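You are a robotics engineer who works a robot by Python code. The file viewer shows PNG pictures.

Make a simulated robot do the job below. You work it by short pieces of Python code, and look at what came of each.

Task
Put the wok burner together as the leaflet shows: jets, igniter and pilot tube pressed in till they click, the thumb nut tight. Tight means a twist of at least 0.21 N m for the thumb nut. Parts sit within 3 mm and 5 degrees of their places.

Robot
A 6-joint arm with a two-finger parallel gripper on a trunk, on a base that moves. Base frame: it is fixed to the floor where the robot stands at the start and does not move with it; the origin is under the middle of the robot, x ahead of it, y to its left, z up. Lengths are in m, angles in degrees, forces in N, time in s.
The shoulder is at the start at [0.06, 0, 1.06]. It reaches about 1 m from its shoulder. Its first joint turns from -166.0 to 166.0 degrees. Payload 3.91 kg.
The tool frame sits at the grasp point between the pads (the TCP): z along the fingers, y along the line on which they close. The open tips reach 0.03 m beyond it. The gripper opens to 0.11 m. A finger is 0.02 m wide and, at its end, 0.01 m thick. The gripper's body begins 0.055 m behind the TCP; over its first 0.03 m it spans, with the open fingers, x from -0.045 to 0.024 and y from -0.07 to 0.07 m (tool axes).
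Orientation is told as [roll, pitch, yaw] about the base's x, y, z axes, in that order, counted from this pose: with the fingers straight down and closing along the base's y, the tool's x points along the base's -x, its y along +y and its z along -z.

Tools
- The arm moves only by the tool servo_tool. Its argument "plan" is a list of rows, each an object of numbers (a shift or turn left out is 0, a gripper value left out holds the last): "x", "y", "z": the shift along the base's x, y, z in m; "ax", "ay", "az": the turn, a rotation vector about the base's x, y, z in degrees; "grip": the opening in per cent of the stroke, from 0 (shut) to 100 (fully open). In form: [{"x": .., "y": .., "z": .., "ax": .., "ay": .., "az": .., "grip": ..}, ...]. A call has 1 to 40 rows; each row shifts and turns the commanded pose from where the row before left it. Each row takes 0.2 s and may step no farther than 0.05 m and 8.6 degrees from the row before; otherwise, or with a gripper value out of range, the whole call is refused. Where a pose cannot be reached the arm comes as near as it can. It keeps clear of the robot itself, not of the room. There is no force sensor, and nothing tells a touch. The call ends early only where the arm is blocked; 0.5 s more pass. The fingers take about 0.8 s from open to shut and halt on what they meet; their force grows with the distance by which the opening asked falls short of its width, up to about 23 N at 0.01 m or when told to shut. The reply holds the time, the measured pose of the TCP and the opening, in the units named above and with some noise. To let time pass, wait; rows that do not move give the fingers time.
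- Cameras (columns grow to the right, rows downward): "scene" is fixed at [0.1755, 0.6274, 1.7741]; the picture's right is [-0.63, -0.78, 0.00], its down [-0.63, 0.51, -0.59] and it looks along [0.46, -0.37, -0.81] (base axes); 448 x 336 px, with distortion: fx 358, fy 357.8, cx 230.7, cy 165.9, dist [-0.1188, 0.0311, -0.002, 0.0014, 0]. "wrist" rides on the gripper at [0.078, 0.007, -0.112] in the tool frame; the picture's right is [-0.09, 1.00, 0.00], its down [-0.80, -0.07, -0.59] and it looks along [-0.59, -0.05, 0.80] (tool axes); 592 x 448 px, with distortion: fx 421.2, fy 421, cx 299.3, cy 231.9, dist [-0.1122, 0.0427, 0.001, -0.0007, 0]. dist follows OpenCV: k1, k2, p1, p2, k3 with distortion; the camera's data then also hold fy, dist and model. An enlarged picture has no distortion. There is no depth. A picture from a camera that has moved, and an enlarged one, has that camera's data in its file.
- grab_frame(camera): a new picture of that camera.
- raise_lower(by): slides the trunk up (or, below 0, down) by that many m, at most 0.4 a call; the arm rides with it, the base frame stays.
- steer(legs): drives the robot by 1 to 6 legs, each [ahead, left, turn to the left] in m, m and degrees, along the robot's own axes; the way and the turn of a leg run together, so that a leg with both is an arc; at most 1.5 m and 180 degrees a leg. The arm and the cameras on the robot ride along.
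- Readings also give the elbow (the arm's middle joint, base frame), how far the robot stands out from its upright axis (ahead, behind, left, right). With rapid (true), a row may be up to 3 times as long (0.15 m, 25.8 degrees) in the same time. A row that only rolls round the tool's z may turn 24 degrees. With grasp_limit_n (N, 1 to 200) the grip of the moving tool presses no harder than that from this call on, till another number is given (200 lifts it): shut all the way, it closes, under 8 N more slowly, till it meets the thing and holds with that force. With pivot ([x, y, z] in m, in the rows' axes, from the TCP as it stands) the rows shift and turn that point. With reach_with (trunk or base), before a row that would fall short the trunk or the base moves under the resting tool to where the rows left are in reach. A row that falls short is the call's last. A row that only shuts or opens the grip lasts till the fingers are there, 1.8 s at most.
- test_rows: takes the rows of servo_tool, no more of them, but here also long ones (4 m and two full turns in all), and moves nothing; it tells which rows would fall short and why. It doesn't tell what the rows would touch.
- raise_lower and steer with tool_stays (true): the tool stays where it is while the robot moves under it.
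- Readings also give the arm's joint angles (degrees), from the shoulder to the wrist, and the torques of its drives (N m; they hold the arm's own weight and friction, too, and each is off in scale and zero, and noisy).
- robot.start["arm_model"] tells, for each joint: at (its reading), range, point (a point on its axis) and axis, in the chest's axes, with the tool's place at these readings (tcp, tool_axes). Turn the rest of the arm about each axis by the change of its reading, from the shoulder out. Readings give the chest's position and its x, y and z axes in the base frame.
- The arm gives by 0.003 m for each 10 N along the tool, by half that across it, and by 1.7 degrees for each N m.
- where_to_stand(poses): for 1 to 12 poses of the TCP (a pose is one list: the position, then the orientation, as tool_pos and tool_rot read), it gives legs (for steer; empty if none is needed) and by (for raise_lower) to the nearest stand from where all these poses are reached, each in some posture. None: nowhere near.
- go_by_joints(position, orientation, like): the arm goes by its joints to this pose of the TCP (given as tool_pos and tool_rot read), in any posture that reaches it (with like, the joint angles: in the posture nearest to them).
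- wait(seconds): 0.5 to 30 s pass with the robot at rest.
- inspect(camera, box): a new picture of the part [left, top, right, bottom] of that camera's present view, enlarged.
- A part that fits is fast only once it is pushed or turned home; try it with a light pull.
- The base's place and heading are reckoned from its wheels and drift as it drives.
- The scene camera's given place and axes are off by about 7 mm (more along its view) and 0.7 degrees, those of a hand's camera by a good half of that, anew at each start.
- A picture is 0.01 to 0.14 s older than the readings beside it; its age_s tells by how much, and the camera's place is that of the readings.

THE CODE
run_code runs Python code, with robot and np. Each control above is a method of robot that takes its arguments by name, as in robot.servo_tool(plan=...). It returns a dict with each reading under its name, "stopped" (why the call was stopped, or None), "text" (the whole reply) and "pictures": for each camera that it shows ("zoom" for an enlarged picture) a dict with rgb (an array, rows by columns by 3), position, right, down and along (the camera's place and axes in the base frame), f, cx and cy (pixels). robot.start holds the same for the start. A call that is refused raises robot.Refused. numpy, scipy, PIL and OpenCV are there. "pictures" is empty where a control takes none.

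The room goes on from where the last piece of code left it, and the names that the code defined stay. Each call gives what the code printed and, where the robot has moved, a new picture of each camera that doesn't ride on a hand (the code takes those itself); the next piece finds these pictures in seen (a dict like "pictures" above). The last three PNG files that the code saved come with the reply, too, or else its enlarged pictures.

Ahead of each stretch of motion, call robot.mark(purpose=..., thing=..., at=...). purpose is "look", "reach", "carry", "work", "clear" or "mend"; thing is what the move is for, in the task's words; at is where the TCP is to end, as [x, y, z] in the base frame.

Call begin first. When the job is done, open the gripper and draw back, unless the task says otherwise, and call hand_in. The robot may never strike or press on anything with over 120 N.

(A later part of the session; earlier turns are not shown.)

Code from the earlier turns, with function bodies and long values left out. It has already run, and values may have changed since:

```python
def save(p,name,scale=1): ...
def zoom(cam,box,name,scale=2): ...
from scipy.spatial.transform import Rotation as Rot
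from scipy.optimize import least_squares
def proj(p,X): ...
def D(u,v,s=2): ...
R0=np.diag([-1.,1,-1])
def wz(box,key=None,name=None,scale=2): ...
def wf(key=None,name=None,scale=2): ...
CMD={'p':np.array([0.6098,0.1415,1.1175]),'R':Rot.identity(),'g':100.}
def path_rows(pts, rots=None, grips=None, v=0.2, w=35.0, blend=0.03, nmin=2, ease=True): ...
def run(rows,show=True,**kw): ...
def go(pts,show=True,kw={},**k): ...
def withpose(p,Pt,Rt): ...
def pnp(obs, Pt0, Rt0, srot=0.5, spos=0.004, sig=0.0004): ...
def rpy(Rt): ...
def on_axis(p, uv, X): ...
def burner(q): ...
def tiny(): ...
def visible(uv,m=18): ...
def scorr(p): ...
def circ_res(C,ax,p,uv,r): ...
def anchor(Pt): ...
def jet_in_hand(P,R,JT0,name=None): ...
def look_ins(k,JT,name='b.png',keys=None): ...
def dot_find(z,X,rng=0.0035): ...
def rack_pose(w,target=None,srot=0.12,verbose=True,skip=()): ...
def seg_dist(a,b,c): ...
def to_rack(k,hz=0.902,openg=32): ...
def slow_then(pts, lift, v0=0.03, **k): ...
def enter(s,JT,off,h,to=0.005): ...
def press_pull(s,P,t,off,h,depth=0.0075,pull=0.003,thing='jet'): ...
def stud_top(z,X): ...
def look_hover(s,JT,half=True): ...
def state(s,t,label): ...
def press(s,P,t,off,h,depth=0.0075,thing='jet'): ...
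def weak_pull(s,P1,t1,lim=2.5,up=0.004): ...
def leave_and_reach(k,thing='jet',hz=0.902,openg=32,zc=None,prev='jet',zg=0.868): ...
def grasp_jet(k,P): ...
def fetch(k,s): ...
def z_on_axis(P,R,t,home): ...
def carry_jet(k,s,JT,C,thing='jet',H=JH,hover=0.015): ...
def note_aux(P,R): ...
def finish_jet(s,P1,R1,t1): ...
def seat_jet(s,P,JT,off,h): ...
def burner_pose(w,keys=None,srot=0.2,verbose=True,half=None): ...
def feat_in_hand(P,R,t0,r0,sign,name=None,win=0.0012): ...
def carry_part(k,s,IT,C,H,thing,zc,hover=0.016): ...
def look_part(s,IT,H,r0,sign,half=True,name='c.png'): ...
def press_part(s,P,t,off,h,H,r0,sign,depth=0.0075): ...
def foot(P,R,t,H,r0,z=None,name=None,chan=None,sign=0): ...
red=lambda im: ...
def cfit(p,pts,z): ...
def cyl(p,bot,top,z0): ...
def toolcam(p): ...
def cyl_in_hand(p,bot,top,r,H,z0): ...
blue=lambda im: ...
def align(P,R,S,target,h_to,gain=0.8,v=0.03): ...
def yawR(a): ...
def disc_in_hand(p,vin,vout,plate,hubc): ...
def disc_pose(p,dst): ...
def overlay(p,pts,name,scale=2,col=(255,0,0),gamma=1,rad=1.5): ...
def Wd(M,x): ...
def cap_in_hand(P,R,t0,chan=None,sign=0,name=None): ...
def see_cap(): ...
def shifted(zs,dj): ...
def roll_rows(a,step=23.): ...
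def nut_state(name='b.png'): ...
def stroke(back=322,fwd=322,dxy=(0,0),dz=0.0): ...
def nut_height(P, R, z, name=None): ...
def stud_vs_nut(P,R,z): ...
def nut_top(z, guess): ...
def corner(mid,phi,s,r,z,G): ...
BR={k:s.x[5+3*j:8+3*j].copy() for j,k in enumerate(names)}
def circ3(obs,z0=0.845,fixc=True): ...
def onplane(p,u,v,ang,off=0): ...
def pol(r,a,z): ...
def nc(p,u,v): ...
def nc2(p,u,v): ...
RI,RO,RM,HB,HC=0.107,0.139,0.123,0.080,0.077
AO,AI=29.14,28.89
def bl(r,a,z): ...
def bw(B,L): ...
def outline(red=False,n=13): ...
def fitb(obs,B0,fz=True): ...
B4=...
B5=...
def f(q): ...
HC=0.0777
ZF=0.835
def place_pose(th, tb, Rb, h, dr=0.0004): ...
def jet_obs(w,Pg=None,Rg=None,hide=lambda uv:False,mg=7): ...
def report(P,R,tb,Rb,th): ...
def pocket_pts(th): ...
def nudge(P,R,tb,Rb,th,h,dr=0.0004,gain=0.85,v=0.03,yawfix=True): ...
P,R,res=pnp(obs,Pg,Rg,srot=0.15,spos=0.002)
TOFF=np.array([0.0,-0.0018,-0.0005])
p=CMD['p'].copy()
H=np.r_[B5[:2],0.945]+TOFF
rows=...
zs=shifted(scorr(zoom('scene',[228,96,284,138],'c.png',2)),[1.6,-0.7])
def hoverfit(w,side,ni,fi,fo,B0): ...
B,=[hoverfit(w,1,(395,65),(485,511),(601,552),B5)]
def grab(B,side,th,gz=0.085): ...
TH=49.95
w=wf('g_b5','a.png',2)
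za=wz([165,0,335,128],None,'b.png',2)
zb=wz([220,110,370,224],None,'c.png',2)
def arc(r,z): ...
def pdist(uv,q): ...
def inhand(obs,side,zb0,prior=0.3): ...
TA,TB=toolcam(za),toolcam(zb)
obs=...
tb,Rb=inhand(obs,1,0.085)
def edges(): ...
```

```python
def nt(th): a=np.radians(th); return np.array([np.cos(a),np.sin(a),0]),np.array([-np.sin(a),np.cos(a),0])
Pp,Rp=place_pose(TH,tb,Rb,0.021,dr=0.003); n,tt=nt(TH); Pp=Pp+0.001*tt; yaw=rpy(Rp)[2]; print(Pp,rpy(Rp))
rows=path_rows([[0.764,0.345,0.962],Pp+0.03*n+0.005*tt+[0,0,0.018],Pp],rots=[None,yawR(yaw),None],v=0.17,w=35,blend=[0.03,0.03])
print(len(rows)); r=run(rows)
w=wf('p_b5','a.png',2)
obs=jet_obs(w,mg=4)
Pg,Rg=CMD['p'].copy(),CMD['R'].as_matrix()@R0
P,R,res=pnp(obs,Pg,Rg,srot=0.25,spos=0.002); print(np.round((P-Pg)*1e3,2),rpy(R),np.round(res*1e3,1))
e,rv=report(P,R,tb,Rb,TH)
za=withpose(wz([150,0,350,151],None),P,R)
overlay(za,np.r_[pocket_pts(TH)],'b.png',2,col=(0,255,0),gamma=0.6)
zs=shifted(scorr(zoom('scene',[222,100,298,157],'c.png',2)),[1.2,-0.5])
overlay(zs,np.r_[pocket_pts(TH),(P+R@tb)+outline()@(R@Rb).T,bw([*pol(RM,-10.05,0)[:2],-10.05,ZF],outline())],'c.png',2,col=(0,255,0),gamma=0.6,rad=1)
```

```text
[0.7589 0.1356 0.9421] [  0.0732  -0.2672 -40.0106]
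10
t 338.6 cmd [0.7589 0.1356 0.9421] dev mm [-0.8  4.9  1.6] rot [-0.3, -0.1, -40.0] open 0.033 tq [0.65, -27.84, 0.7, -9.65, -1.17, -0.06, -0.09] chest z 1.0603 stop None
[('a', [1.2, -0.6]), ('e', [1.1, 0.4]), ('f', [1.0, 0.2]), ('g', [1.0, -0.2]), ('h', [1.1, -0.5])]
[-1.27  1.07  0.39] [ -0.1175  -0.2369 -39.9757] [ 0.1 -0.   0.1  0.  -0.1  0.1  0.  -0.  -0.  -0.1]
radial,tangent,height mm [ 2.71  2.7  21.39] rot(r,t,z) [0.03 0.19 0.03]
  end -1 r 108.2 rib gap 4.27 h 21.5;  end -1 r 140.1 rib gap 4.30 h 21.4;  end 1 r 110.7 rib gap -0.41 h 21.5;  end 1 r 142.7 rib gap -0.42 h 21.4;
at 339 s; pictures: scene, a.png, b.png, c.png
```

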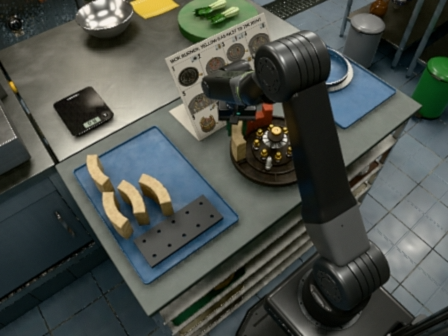

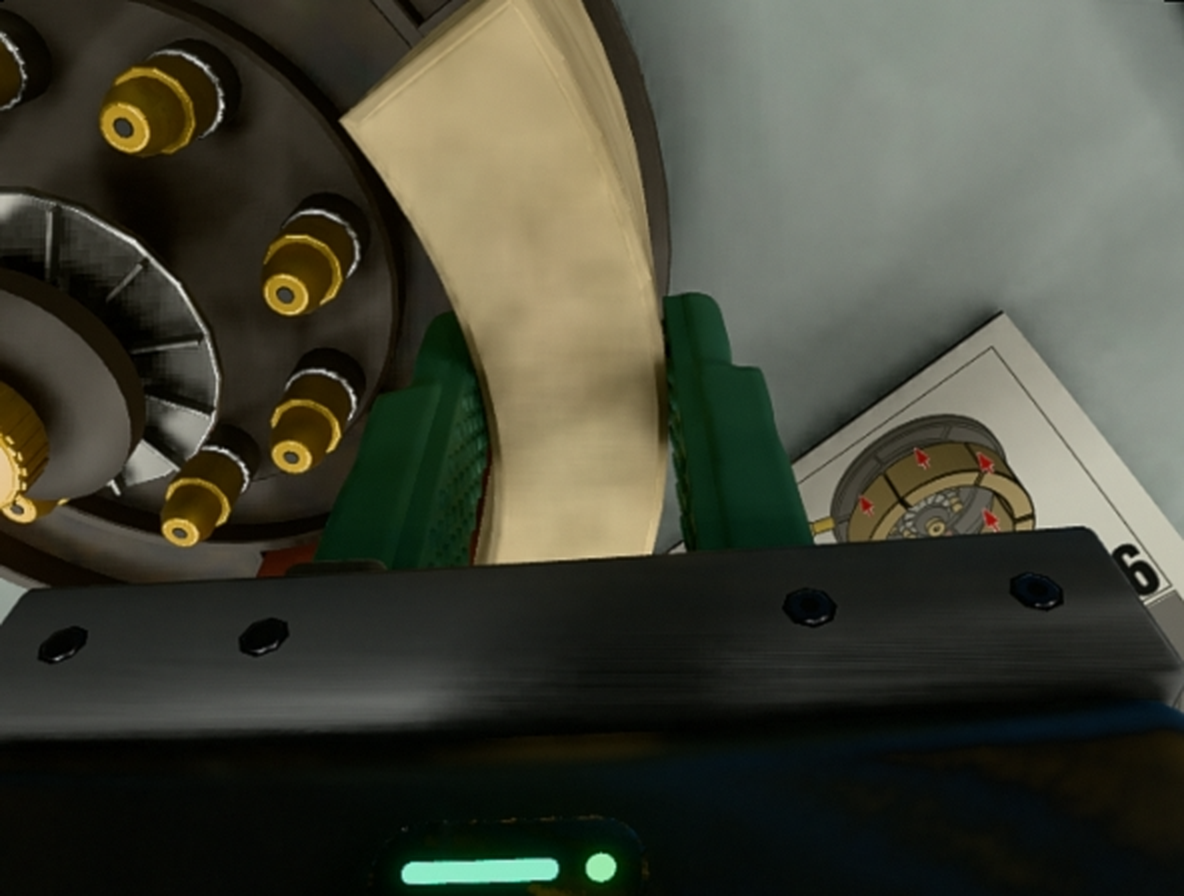

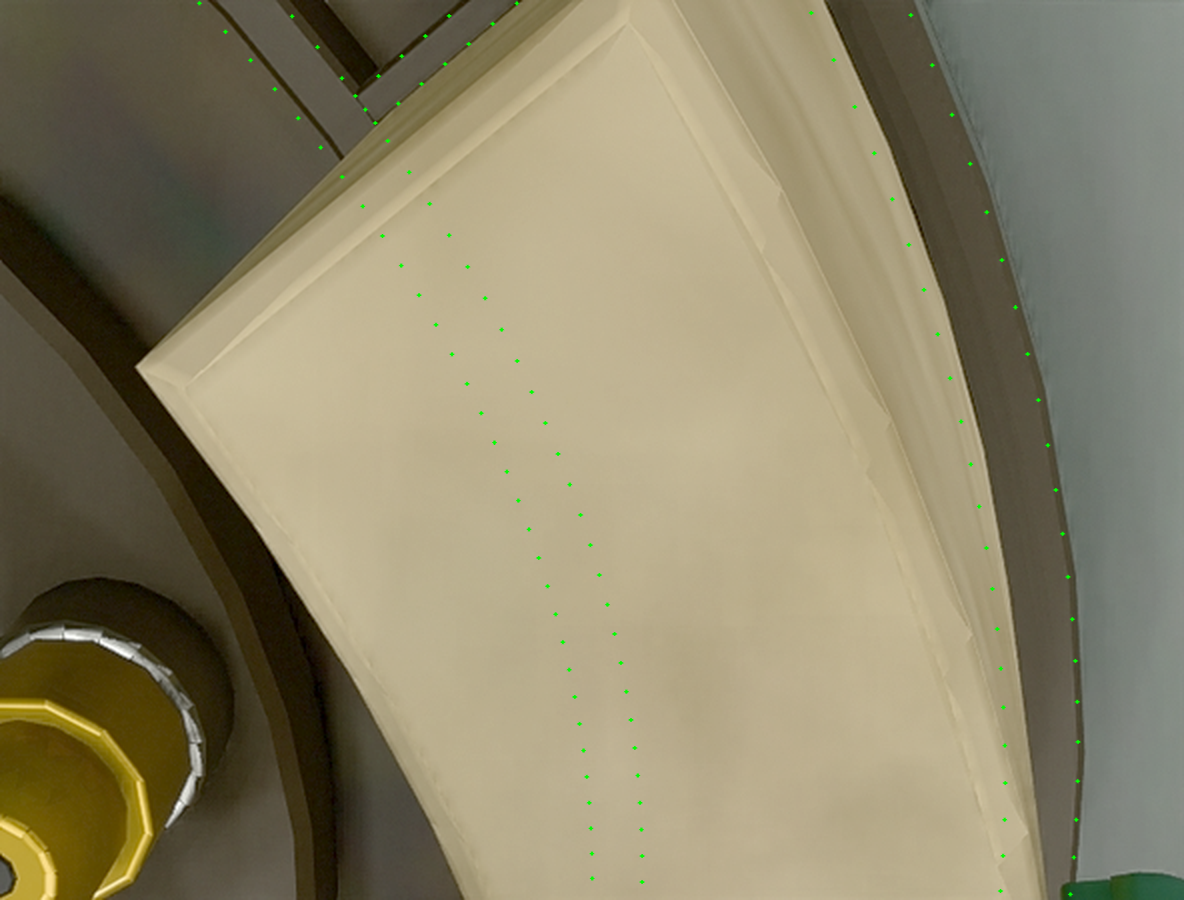

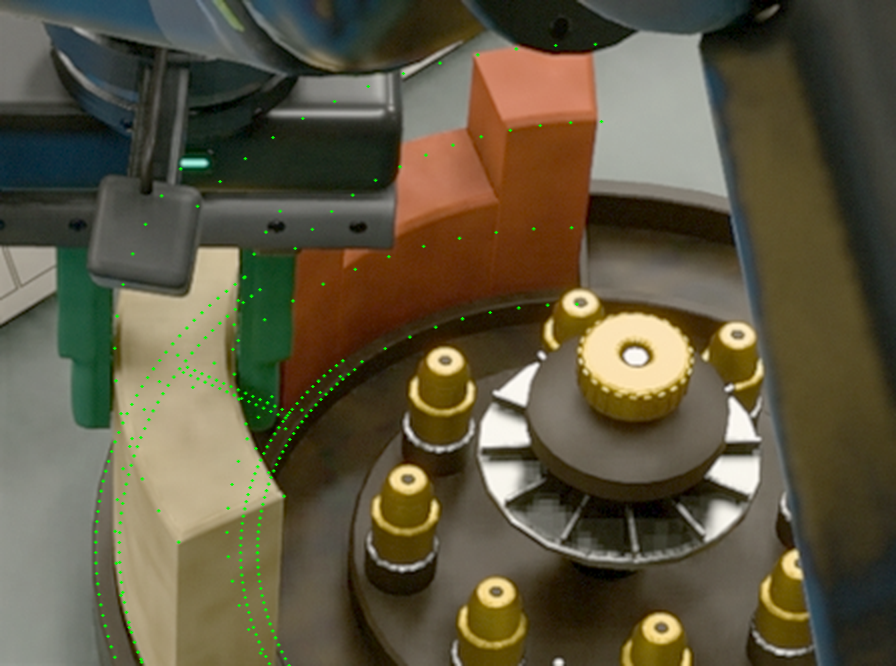

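```python
def meas(tb,Rb,th,Rg=None,srot=0.25,pic=None,hide=lambda uv:False):
    w=wf(); obs=jet_obs(w,mg=4,hide=hide)
    Pg=CMD['p'].copy(); Rg=CMD['R'].as_matrix()@R0 if Rg is None else Rg
    P,R,res=pnp(obs,Pg,Rg,srot=srot,spos=0.002); print(np.round((P-Pg)*1e3,2),np.round(rpy(R),2),'res',np.round(np.abs(res).max()*1e3,2))
    e,rv=report(P,R,tb,Rb,th)
    if pic:
        z=withpose(wz(pic,None),P,R); overlay(z,np.r_[pocket_pts(th)],'b.png',2,col=(0,255,0),gamma=0.6)
    else: tiny()
    return P,R,e,w
r=nudge(P,R,tb,Rb,TH,0.015,gain=0.8)
P,R,e,w=meas(tb,Rb,TH)
```

```text
t 339.8 cmd [0.7581 0.1339 0.9361] dev mm [1.8 2.8 1.5] rot [-0.3, -0.1, -40.0] open 0.033 tq [0.45, -27.46, 0.77, -10.18, -1.13, -0.06, -0.08] chest z 1.0602 stop None
[('a', [-0.9, 0.9]), ('f', [-1.2, 1.6]), ('g', [-1.1, 1.2]), ('h', [-0.9, 0.9])]
[ 0.77 -0.41  0.45] [ -0.07  -0.25 -39.96] res 0.1
radial,tangent,height mm [ 1.11 -0.33 15.45] rot(r,t,z) [0.02 0.15 0.05]
  end -1 r 108.2 rib gap 0.84 h 15.5;  end -1 r 140.2 rib gap 0.88 h 15.4;  end 1 r 107.8 rib gap 1.42 h 15.5;  end 1 r 139.8 rib gap 1.40 h 15.5;
at 340 s; pictures: scene, t.png
```

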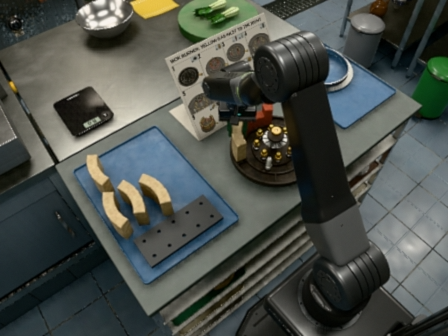

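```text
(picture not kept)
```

```python
r=nudge(P,R,tb,Rb,TH,0.005,gain=0.7,v=0.025)
P,R,e,w=meas(tb,Rb,TH,pic=[165,0,335,128])
```

```text
t 341.2 cmd [0.7584 0.1333 0.9261] dev mm [1.2 3.7 0.2] rot [-0.3, -0.1, -40.0] open 0.033 tq [0.69, -27.73, 0.71, -9.73, -1.07, -0.05, -0.12] chest z 1.0603 stop None
[('a', [-0.2, -0.7]), ('g', [0.1, -0.7]), ('h', [0.0, -0.7])]
[-0.09  0.42 -0.49] [  0.    -0.17 -40.  ] res 0.17
radial,tangent,height mm [0.99 0.37 4.51] rot(r,t,z) [0.1  0.07 0.01]
  end -1 r 107.7 rib gap 1.39 h 4.5;  end -1 r 139.7 rib gap 1.41 h 4.4;  end 1 r 108.0 rib gap 0.75 h 4.6;  end 1 r 140.0 rib gap 0.76 h 4.6;
at 341 s; pictures: scene, b.png
```

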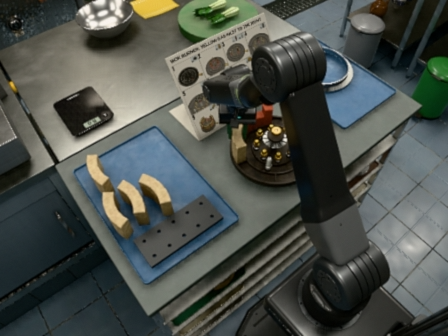

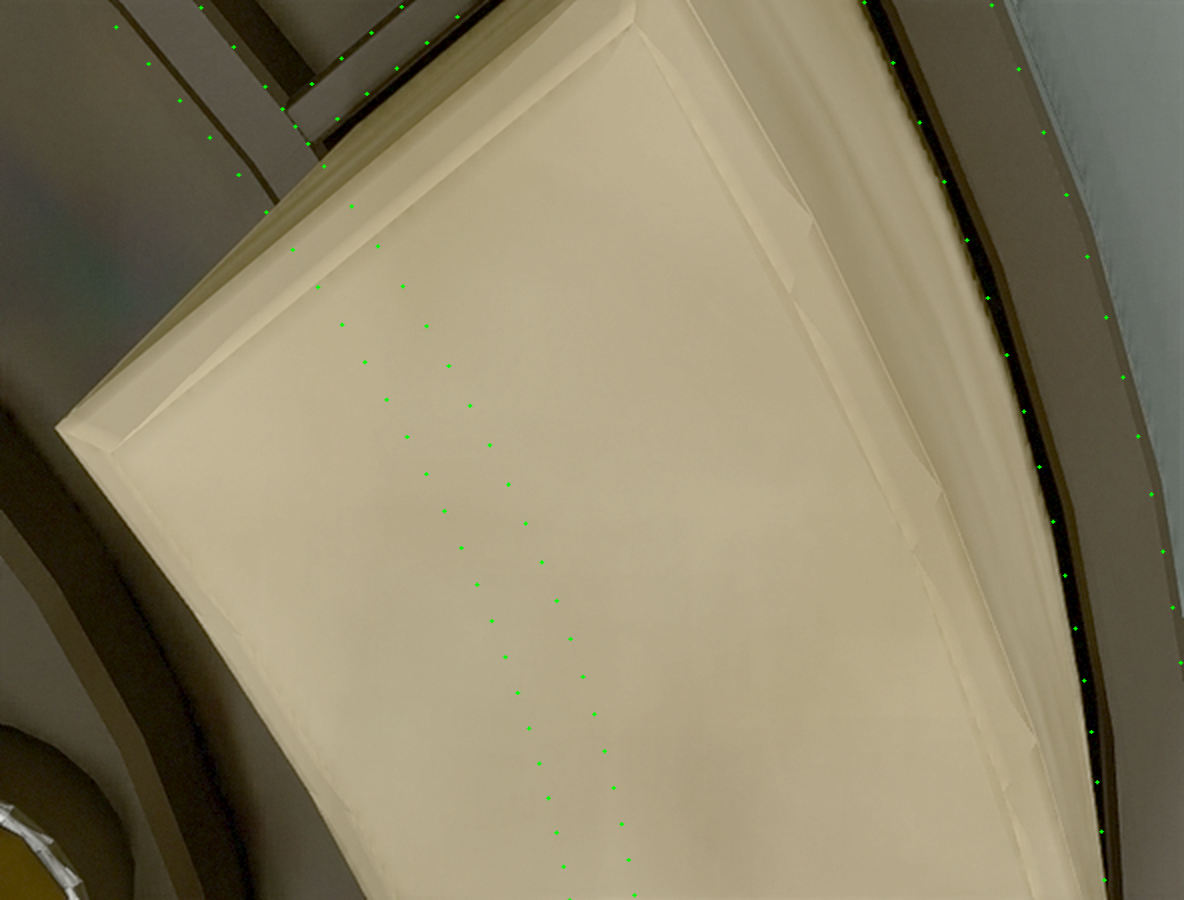

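```python
def setdown(P,R,tb,Rb,th,dr=0.0,h=-0.002):
    r=nudge(P,R,tb,Rb,th,h,dr=dr,gain=0.6,v=0.02,yawfix=False)
    P,R,e,w=meas(tb,Rb,th); return P,R,e
P,R,e=setdown(P,R,tb,Rb,TH)
assert e[2]<0.001
anchor(P)
robot.mark(purpose='clear',thing='beige brick',at=[*CMD['p'][:2],0.96])
r=run([{'grip':44}])
def to_brick(B,side,via=None,zc=0.965,toff=(0,-0.0013,-0.0005)):
    robot.mark(purpose='reach',thing='beige brick',at=[B[0],B[1],0.908])
    p=CMD['p'].copy(); H=np.r_[B[:2],0.945]+toff; yw=B[2]-side*90
    pts=[[p[0],p[1],zc+0.005]]+([via] if via is not None else [])+[[H[0],H[1],zc],H]
    y0=CMD['R'].as_euler('xyz',degrees=True)[2]
    if via is not None:
        l1=np.linalg.norm(np.array(via)[:2]-p[:2]); l2=np.linalg.norm(np.array(via)[:2]-H[:2]); rots=[None,yawR(y0+(yw-y0)*l1/(l1+l2)),yawR(yw),None]; bl_=[0.018,0.06,0.018]
    else: rots=[None,yawR(yw),None]; bl_=[0.018,0.018]
    rows=path_rows(pts,rots=rots,v=0.22,w=40,blend=bl_); print(len(rows)); return run(rows)
r=to_brick(B4,-1)
w=wf('h_b4','a.png',2)
```

```text
t 342.2 cmd [0.7581 0.1331 0.9191] dev mm [1.  3.2 1.9] rot [-0.2, -0.1, -40.0] open 0.033 tq [1.8, -25.5, 0.71, -8.21, -1.11, 0.07, -0.2] chest z 1.0603 stop None
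[('a', [-0.1, 0.6]), ('g', [-0.7, 1.2]), ('h', [-0.4, 0.8])]
[0.24 0.1  1.12] [ -0.01  -0.18 -39.98] res 0.13
radial,tangent,height mm [ 0.61  0.01 -0.88] rot(r,t,z) [0.09 0.08 0.03]
  end -1 r 107.6 rib gap 0.89 h -0.9;  end -1 r 139.6 rib gap 0.92 h -1.0;  end 1 r 107.5 rib gap 0.87 h -0.8;  end 1 r 139.5 rib gap 0.87 h -0.8;
t 343.0 cmd [0.7584 0.1332 0.9202] dev mm [ 1.3  3.2 -0.6] rot [0.0, 0.1, -40.0] open 0.048 tq [0.9, -24.62, 0.69, -7.25, -0.77, -0.08, -0.16] chest z 1.0603 stop None
11
t 346.4 cmd [0.7573 0.4377 0.9445] dev mm [ 1.7  2.2 -1.8] rot [-0.1, 0.0, 5.2] open 0.048 tq [1.04, -23.86, 0.68, -8.45, -0.82, 0.05, -0.17] chest z 1.0606 stop None
at 346 s; pictures: scene, t.png, a.png
```

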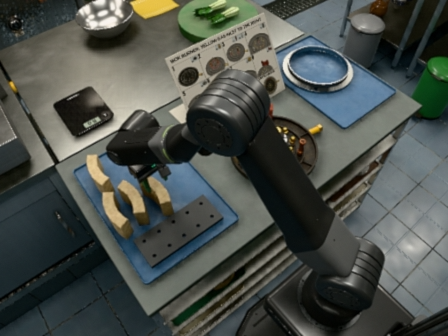

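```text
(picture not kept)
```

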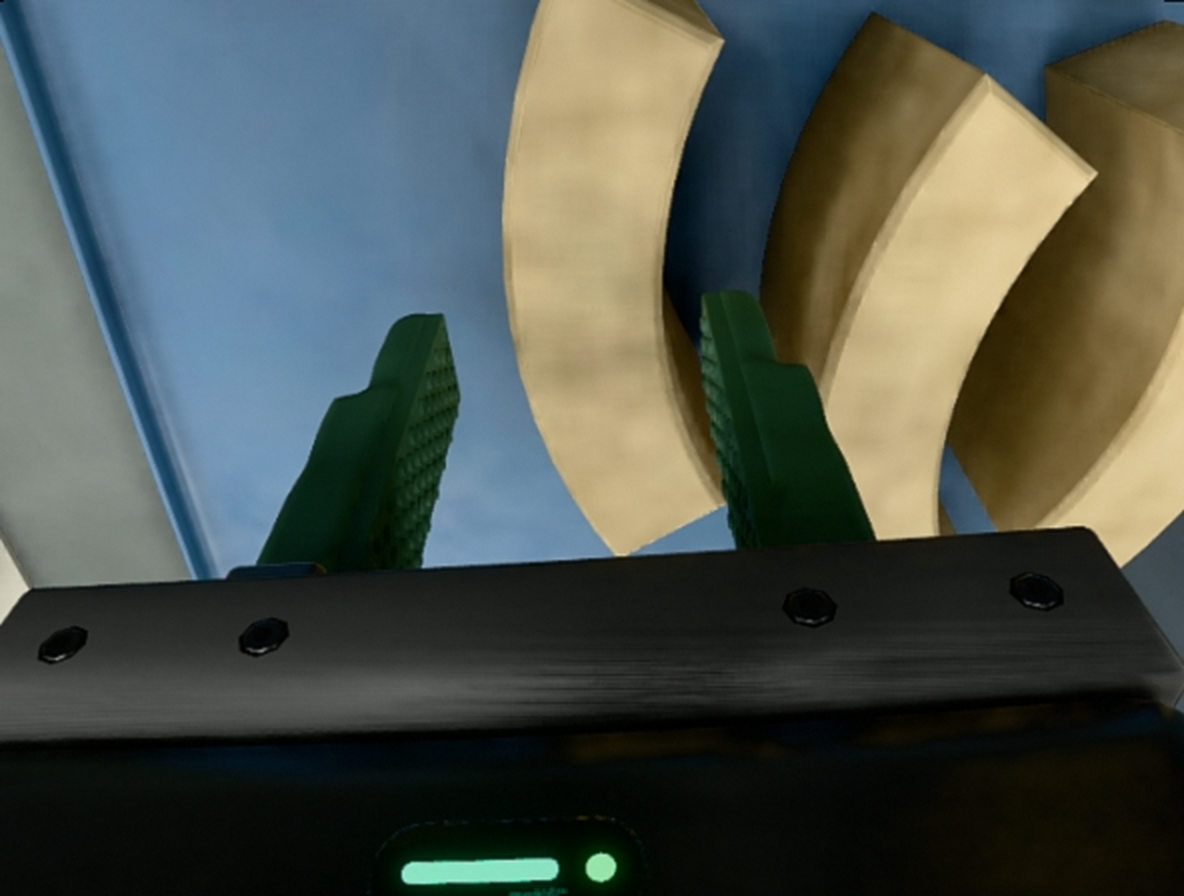

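```python
B=hoverfit(w,-1,(725,41),(725,504),(621,557),B4)
p=withpose(w,CMD['p'].copy(),CMD['R'].as_matrix()@R0)
B3,e=fitb([(p,874,12,bl(RO,-AO,0)),(p,987,74,bl(RO,-AO,HC)),(p,1098,174,bl(RI,-AI,HC))],BR['b3'],fz=False); print(B3,e,BR['b3'])
assert np.linalg.norm(B[:2]-CMD['p'][:2])<0.004
B3[:2]+=B4[:2]-B[:2]
TH=289.95
r=grab(B,-1,TH)
w=wf('g_b4','a.png',2)
za=wz([225,0,415,144],None,'b.png',2); zb=wz([220,130,370,244],None,'c.png',2)
```

```text
brick [  0.7575   0.4394 -84.3314   0.8238] [-0.1  0.6  3.1 -2.2 -3.   1.4  0. ] vs hand mm [0.3 1.6]
[  0.7747   0.5075 -92.7553   0.8222] [-1.1  0.6  1.1 -0.1 -0.3 -0.3 -0. ] [  0.7751   0.5054 -92.4056]
t 347.6 cmd [0.7575 0.4394 0.9088] dev mm [ 1.3  2.7 -1.5] rot [-0.1, -0.1, 5.8] open 0.048 tq [0.45, -24.76, 0.73, -7.65, -0.78, -0.01, -0.08] chest z 1.0606 stop None
t 348.8 cmd [0.7575 0.4394 0.9088] dev mm [ 1.5  2.7 -1. ] rot [0.0, 0.0, 5.8] open 0.0328 tq [1.84, -24.22, 0.64, -6.85, -0.92, 0.26, -0.05] chest z 1.0606 stop None
t 350.1 cmd [0.7575 0.4394 0.9268] dev mm [1.1 2.3 0.5] rot [-0.1, 0.0, 5.8] open 0.0328 tq [0.49, -28.14, 0.67, -9.86, -1.05, 0.0, -0.09] chest z 1.0605 stop None
at 350 s; pictures: scene, a.png, b.png, c.png
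```

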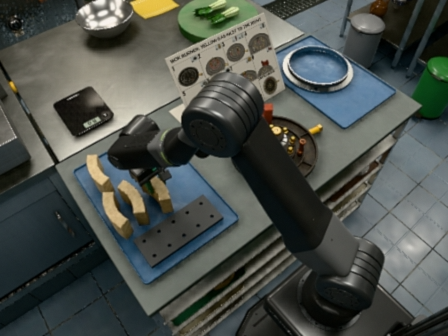

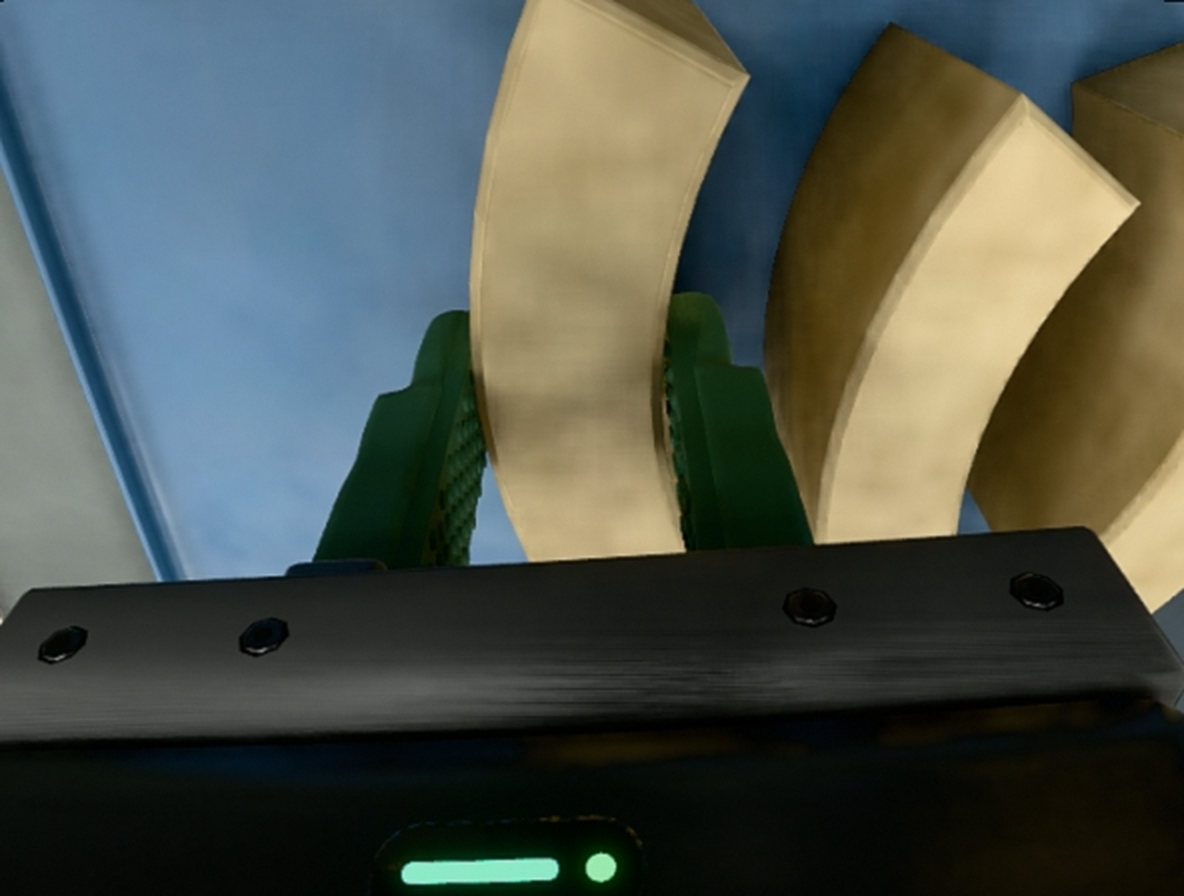

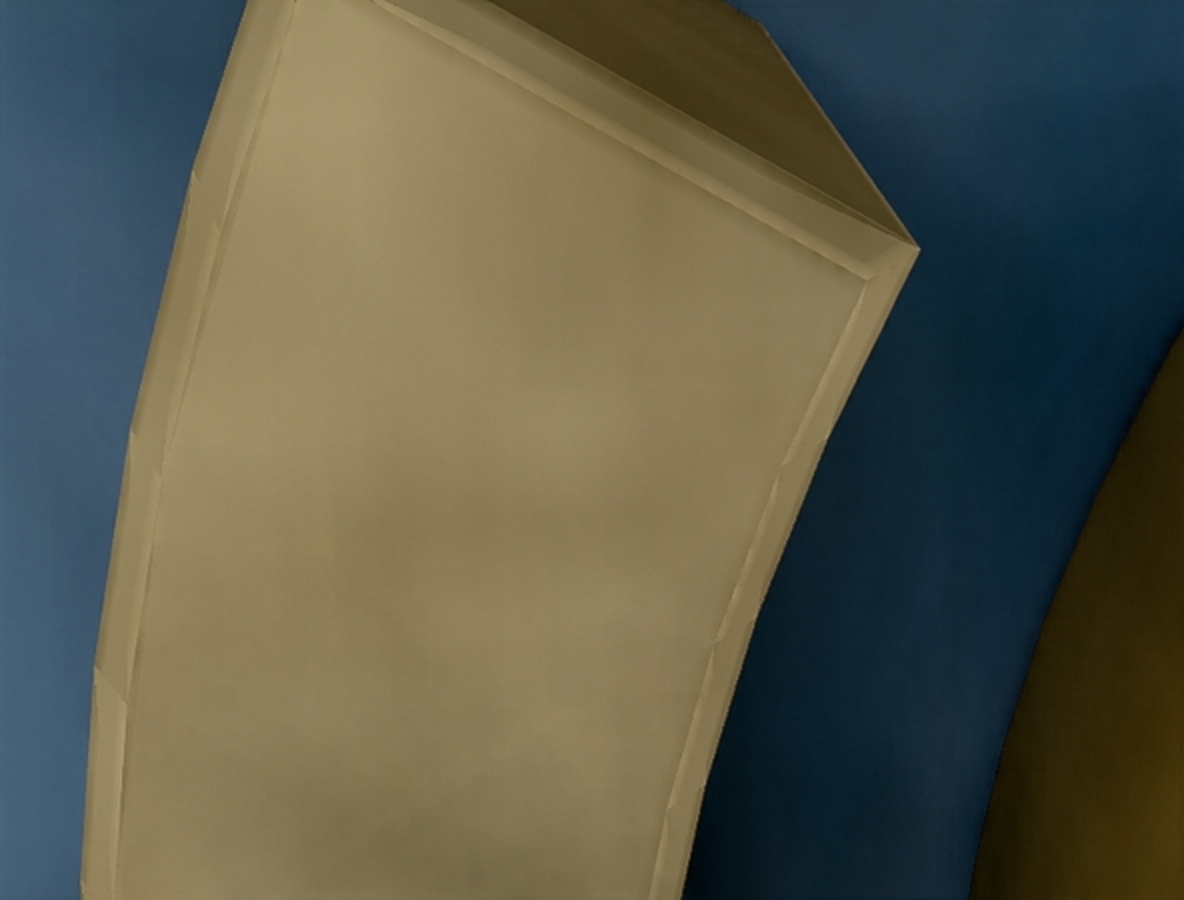

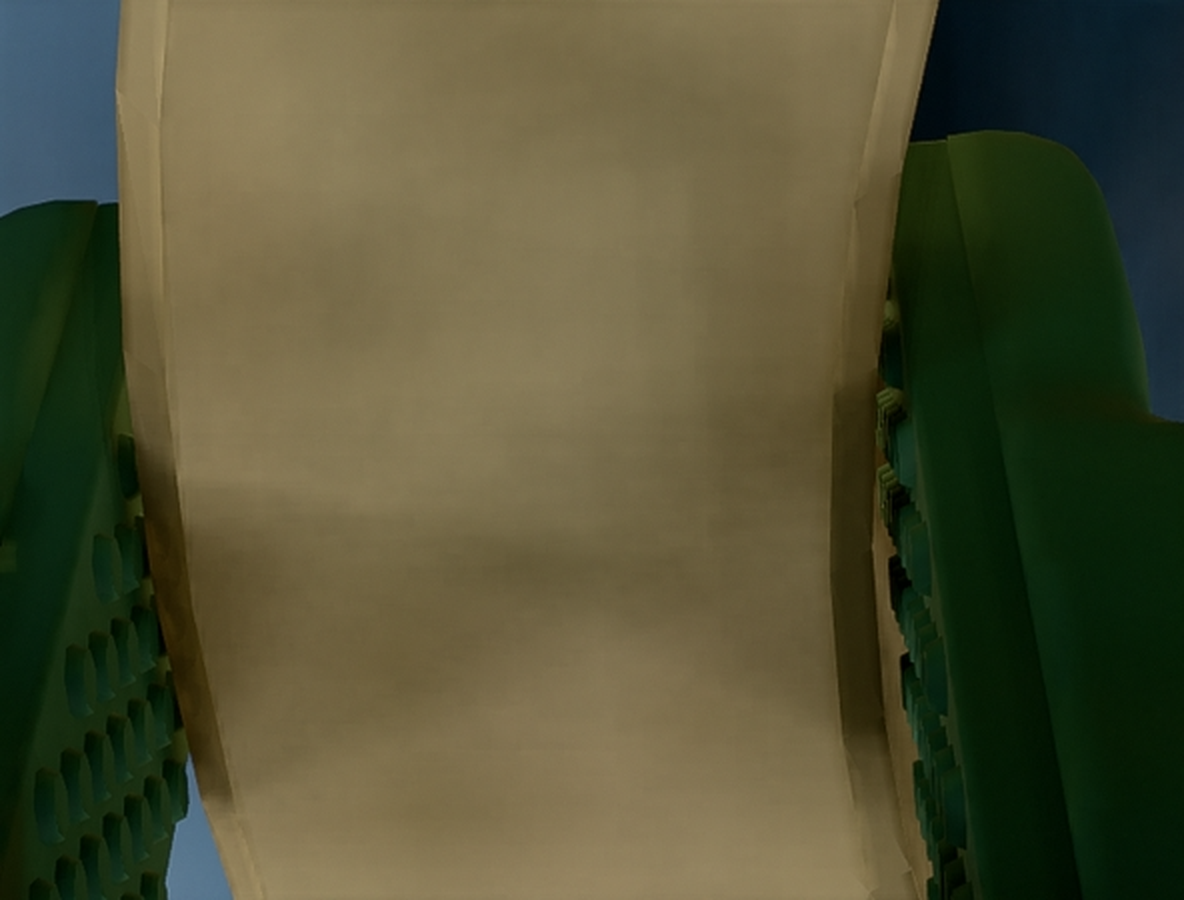

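```python
TA,TB=toolcam(za),toolcam(zb)
obs=[(TA,921,249,bl(RI,-AI,HC)),(TA,760,21,bl(RI,-AI,0)),(TA,192,172,bl(RO,-AO*5/6,HC)),(TA,131,428,bl(RO,-AO*4/6,HC)),(TA,94,666,bl(RO,-AO*3/6,HC)),(TB,116,90,bl(RO,-AO*2/6,HC)),
 (TA,828,439,bl(RI,-AI*5/6,HC)),(TA,756,617,bl(RI,-AI*4/6,HC)),(TB,232,899,arc(RO,HC))]
tb,Rb=inhand(obs,-1,0.085)
assert np.abs(tb[:2]).max()<0.003
Pp,Rp=place_pose(TH,tb,Rb,0.021,dr=0.003); n,tt=nt(TH); Pp=Pp-0.001*tt; yaw=rpy(Rp)[2]; print(Pp,rpy(Rp))
Q=Pp+0.018*n-0.003*tt
rows=path_rows([[0.754,0.39,1.02],[0.745,0.22,1.038],[Q[0],Q[1],1.038],Pp+0.003*n+[0,0,0.02],Pp],rots=[None,yawR(11),yawR(yaw),None,None],v=0.2,w=35,blend=[0.04,0.05,0.022,0.01])
print(len(rows)); r=run(rows)
P,R,e,w=meas(tb,Rb,TH,pic=[225,0,415,144]); save(w,'a.png',2)
```

```text
in hand mm [ 1.3  -0.64 85.35] rot [ 0.1  -0.01  1.06] res [-0.1  1.  -0.2  0.2 -0.4 -0.6 -0.7  0.4 -0.1 -0.2 -0.2 -0.6  0.4  0.   0.9  0.1 -0.9]
[ 0.7224 -0.0791  0.9414] [ 0.0958  0.0067 21.0079]
19
t 354.4 cmd [ 0.7224 -0.0791  0.9414] dev mm [3.5 0.4 0. ] rot [0.2, 0.0, 20.7] open 0.0328 tq [0.41, -30.96, 0.73, -11.25, -1.18, 0.06, -0.1] chest z 1.0603 stop None
[('d', [-1.2, 2.5]), ('e', [-1.0, 2.8]), ('f', [-1.2, 2.9]), ('g', [-1.7, 2.7])]
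[ 0.62 -3.05 -0.5 ] [ 0.2  -0.22 20.67] res 0.2
radial,tangent,height mm [ 5.91 -1.11 20.5 ] rot(r,t,z) [ 0.23  0.11 -0.34]
  end -1 r 112.4 rib gap 2.56 h 20.3;  end -1 r 144.4 rib gap 2.38 h 20.2;  end 1 r 112.0 rib gap 4.49 h 20.8;  end 1 r 144.0 rib gap 4.70 h 20.8;
at 354 s; pictures: scene, b.png, a.png
```

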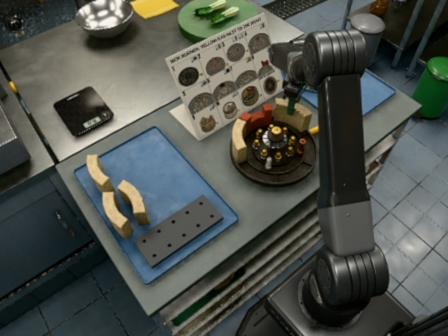

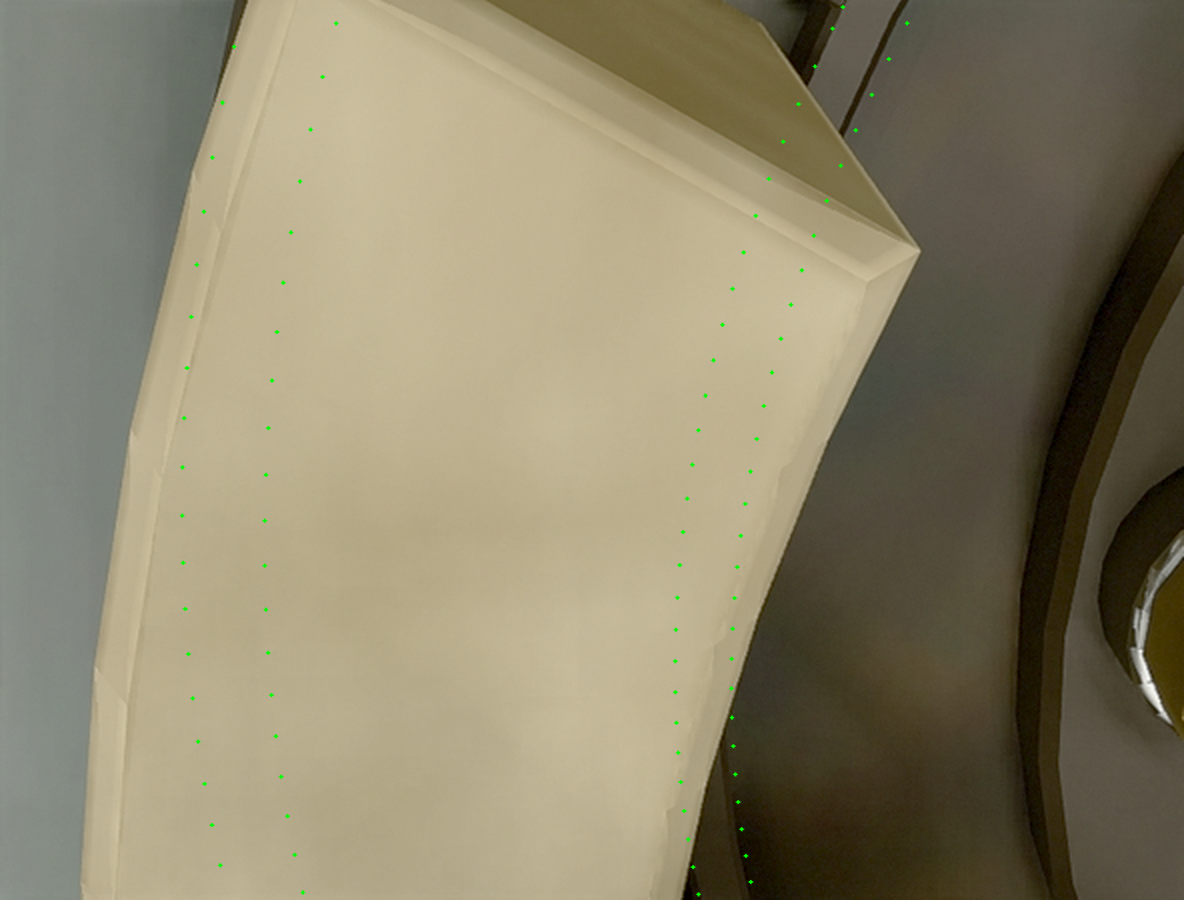

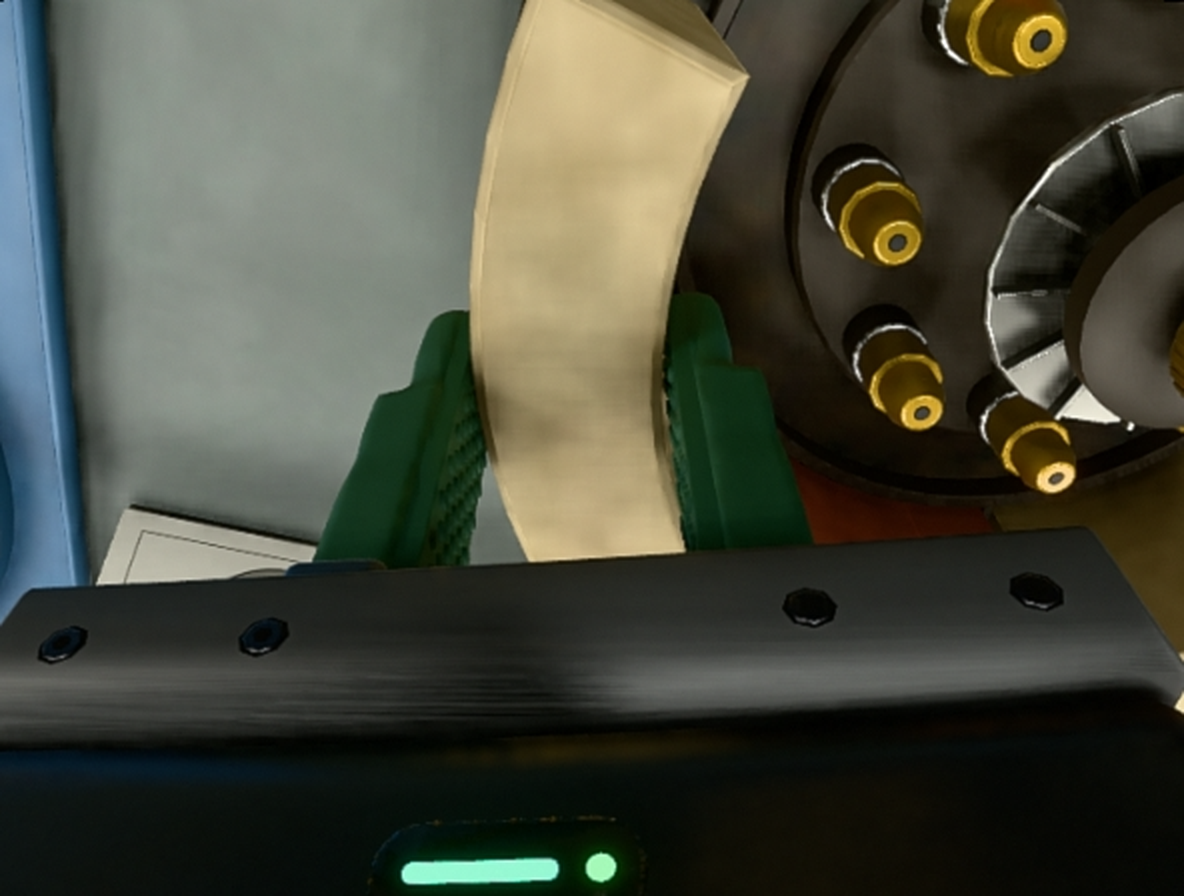

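```python
r=nudge(P,R,tb,Rb,TH,0.0155,dr=0.0005,gain=0.85)
P,R,e,w=meas(tb,Rb,TH,pic=[300,0,400,76])
```

```text
t 356.3 cmd [ 0.7223 -0.0776  0.9359] dev mm [ 0.6  5.8 -0.8] rot [0.2, 0.0, 21.2] open 0.0328 tq [0.31, -30.26, 0.73, -10.61, -1.12, -0.08, -0.07] chest z 1.0603 stop None
[('d', [0.9, -1.7]), ('e', [1.0, -1.6]), ('f', [0.9, -1.5]), ('g', [0.5, -1.8])]
[-1.22  1.3  -0.46] [ 0.24 -0.22 21.17] res 0.19
radial,tangent,height mm [-0.38 -0.87 15.04] rot(r,t,z) [0.23 0.15 0.16]
  end -1 r 107.3 rib gap -0.37 h 14.9;  end -1 r 139.3 rib gap -0.27 h 14.8;  end 1 r 106.1 rib gap 1.13 h 15.3;  end 1 r 138.1 rib gap 1.06 h 15.3;
at 356 s; pictures: scene, b.png
```

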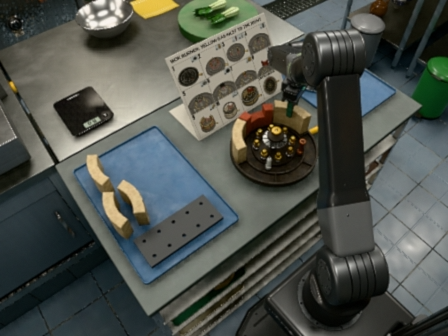

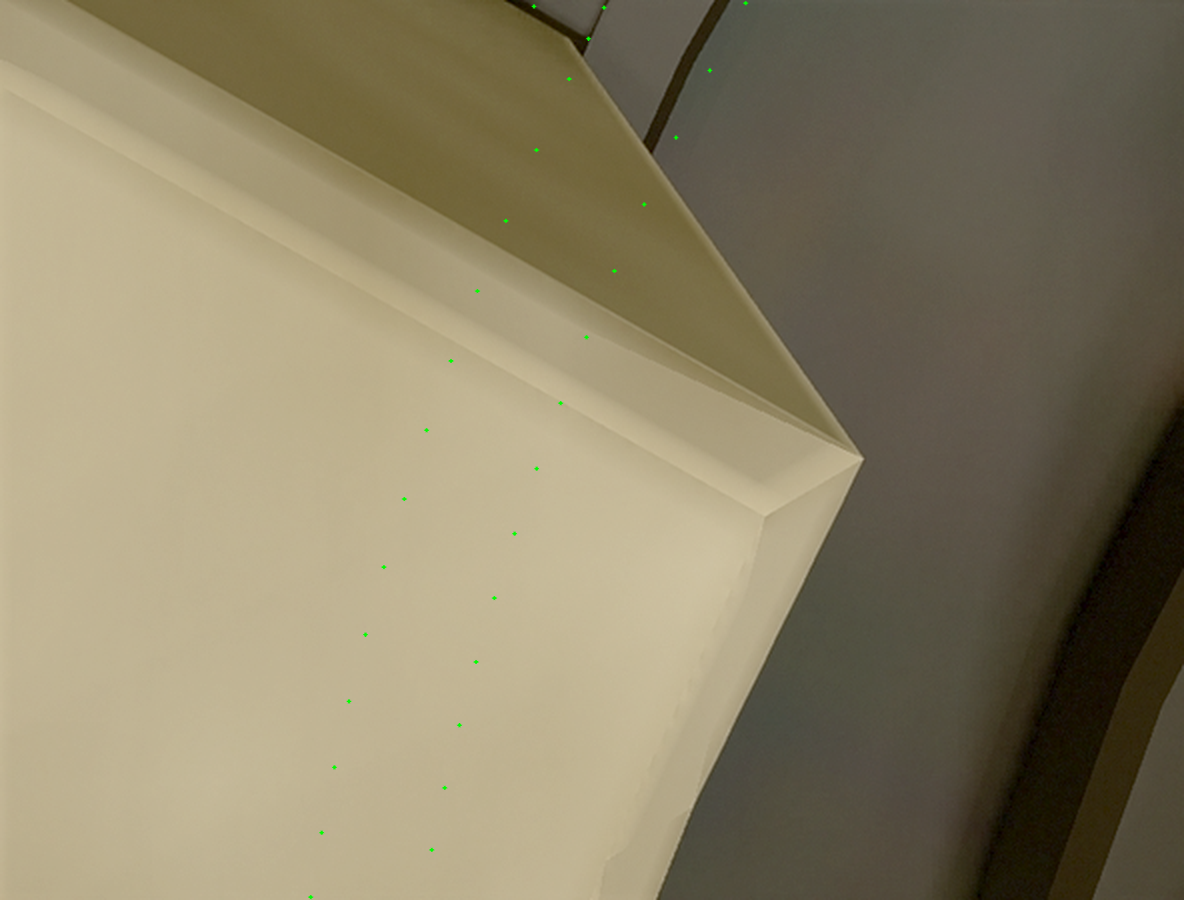

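```python
r=nudge(P,R,tb,Rb,TH,0.011,dr=0.0007,gain=0.65,v=0.02)
P,R,e,w=meas(tb,Rb,TH,pic=[300,0,400,76])
```

```text
t 357.1 cmd [ 0.7219 -0.0767  0.9314] dev mm [ 0.9  4.5 -0.6] rot [0.2, 0.0, 21.2] open 0.0328 tq [1.0, -30.74, 0.75, -11.15, -1.13, -0.04, -0.15] chest z 1.0602 stop None
[('d', [-0.1, -0.3]), ('e', [0.1, -0.2]), ('f', [-0.1, -0.2]), ('g', [-0.5, -0.4])]
[-0.23 -0.07 -0.5 ] [ 0.29 -0.21 21.16] res 0.17
radial,tangent,height mm [ 0.25 -0.56 10.5 ] rot(r,t,z) [0.22 0.19 0.15]
  end -1 r 107.6 rib gap 0.21 h 10.4;  end -1 r 139.6 rib gap 0.31 h 10.2;  end 1 r 106.8 rib gap 1.18 h 10.8;  end 1 r 138.8 rib gap 1.11 h 10.8;
at 357 s; pictures: scene, b.png
```

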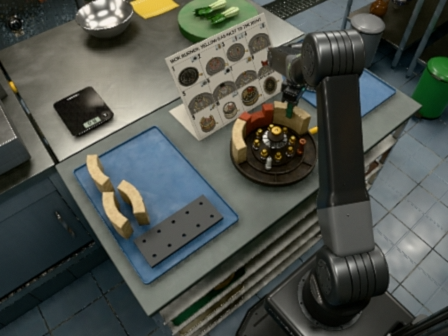

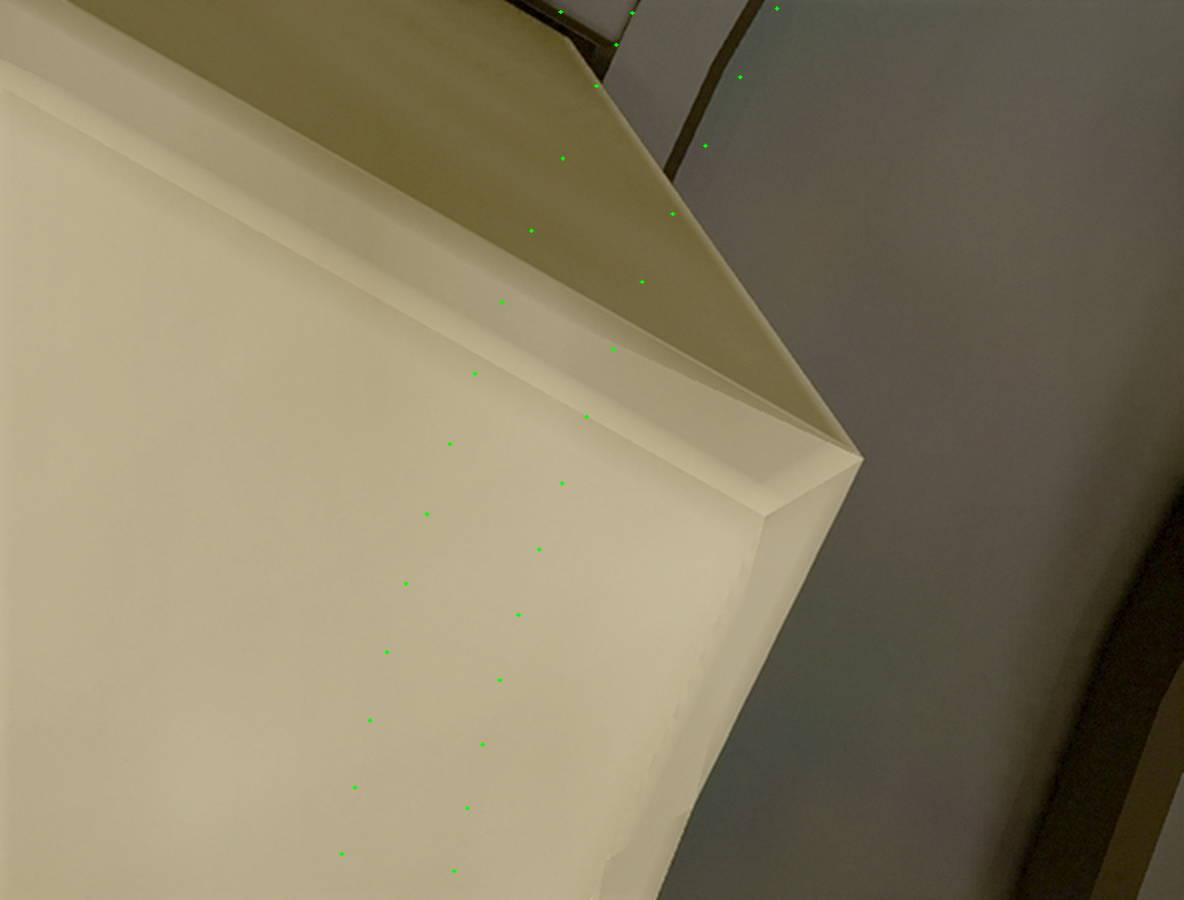

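```python
def sink(P,R,tb,Rb,th,dr=0.0005,h=-0.002,gain=0.8):
    O=P+R@tb; d=pol(RM+dr,th,ZF+h)-O; d[:2]*=gain; anchor(P); p=CMD['p'].copy()
    rows=[dict(x=float(d[0]),y=float(d[1]),z=-0.0005)]
    k=int(np.ceil((-d[2]-0.0005)/0.0035)); rows+=[dict(z=float((d[2]+0.0005)/k))]*k
    return run(rows)
r=sink(P,R,tb,Rb,TH)
P,R,e,w=meas(tb,Rb,TH,pic=[300,0,400,76])
zs=shifted(scorr(zoom('scene',[246,90,322,147],'c.png',2)),[1.2,-0.5])
def nominal(th): return bw([*pol(RM,th,0)[:2],th,ZF],outline())
overlay(zs,np.r_[nominal(TH),nominal(-10.05)],'c.png',2,col=(0,255,0),gamma=0.6,rad=1)
```

```text
t 358.3 cmd [ 0.7222 -0.0768  0.9184] dev mm [2.5 4.8 2.1] rot [0.2, 0.0, 21.2] open 0.0328 tq [0.92, -29.25, 0.67, -9.96, -1.15, 0.01, -0.13] chest z 1.0603 stop None
[('d', [-0.8, -1.5]), ('e', [-1.4, -1.2]), ('f', [-2.0, -1.6])]
[0.57 0.11 1.93] [ 0.08 -0.12 21.2 ] res 0.2
radial,tangent,height mm [ 0.84  0.32 -0.06] rot(r,t,z) [ 0.13 -0.01  0.19]
  end -1 r 107.8 rib gap 1.27 h -0.2;  end -1 r 139.8 rib gap 1.39 h -0.2;  end 1 r 107.7 rib gap 0.71 h 0.0;  end 1 r 139.7 rib gap 0.62 h 0.1;
at 358 s; pictures: scene, b.png, c.png
```

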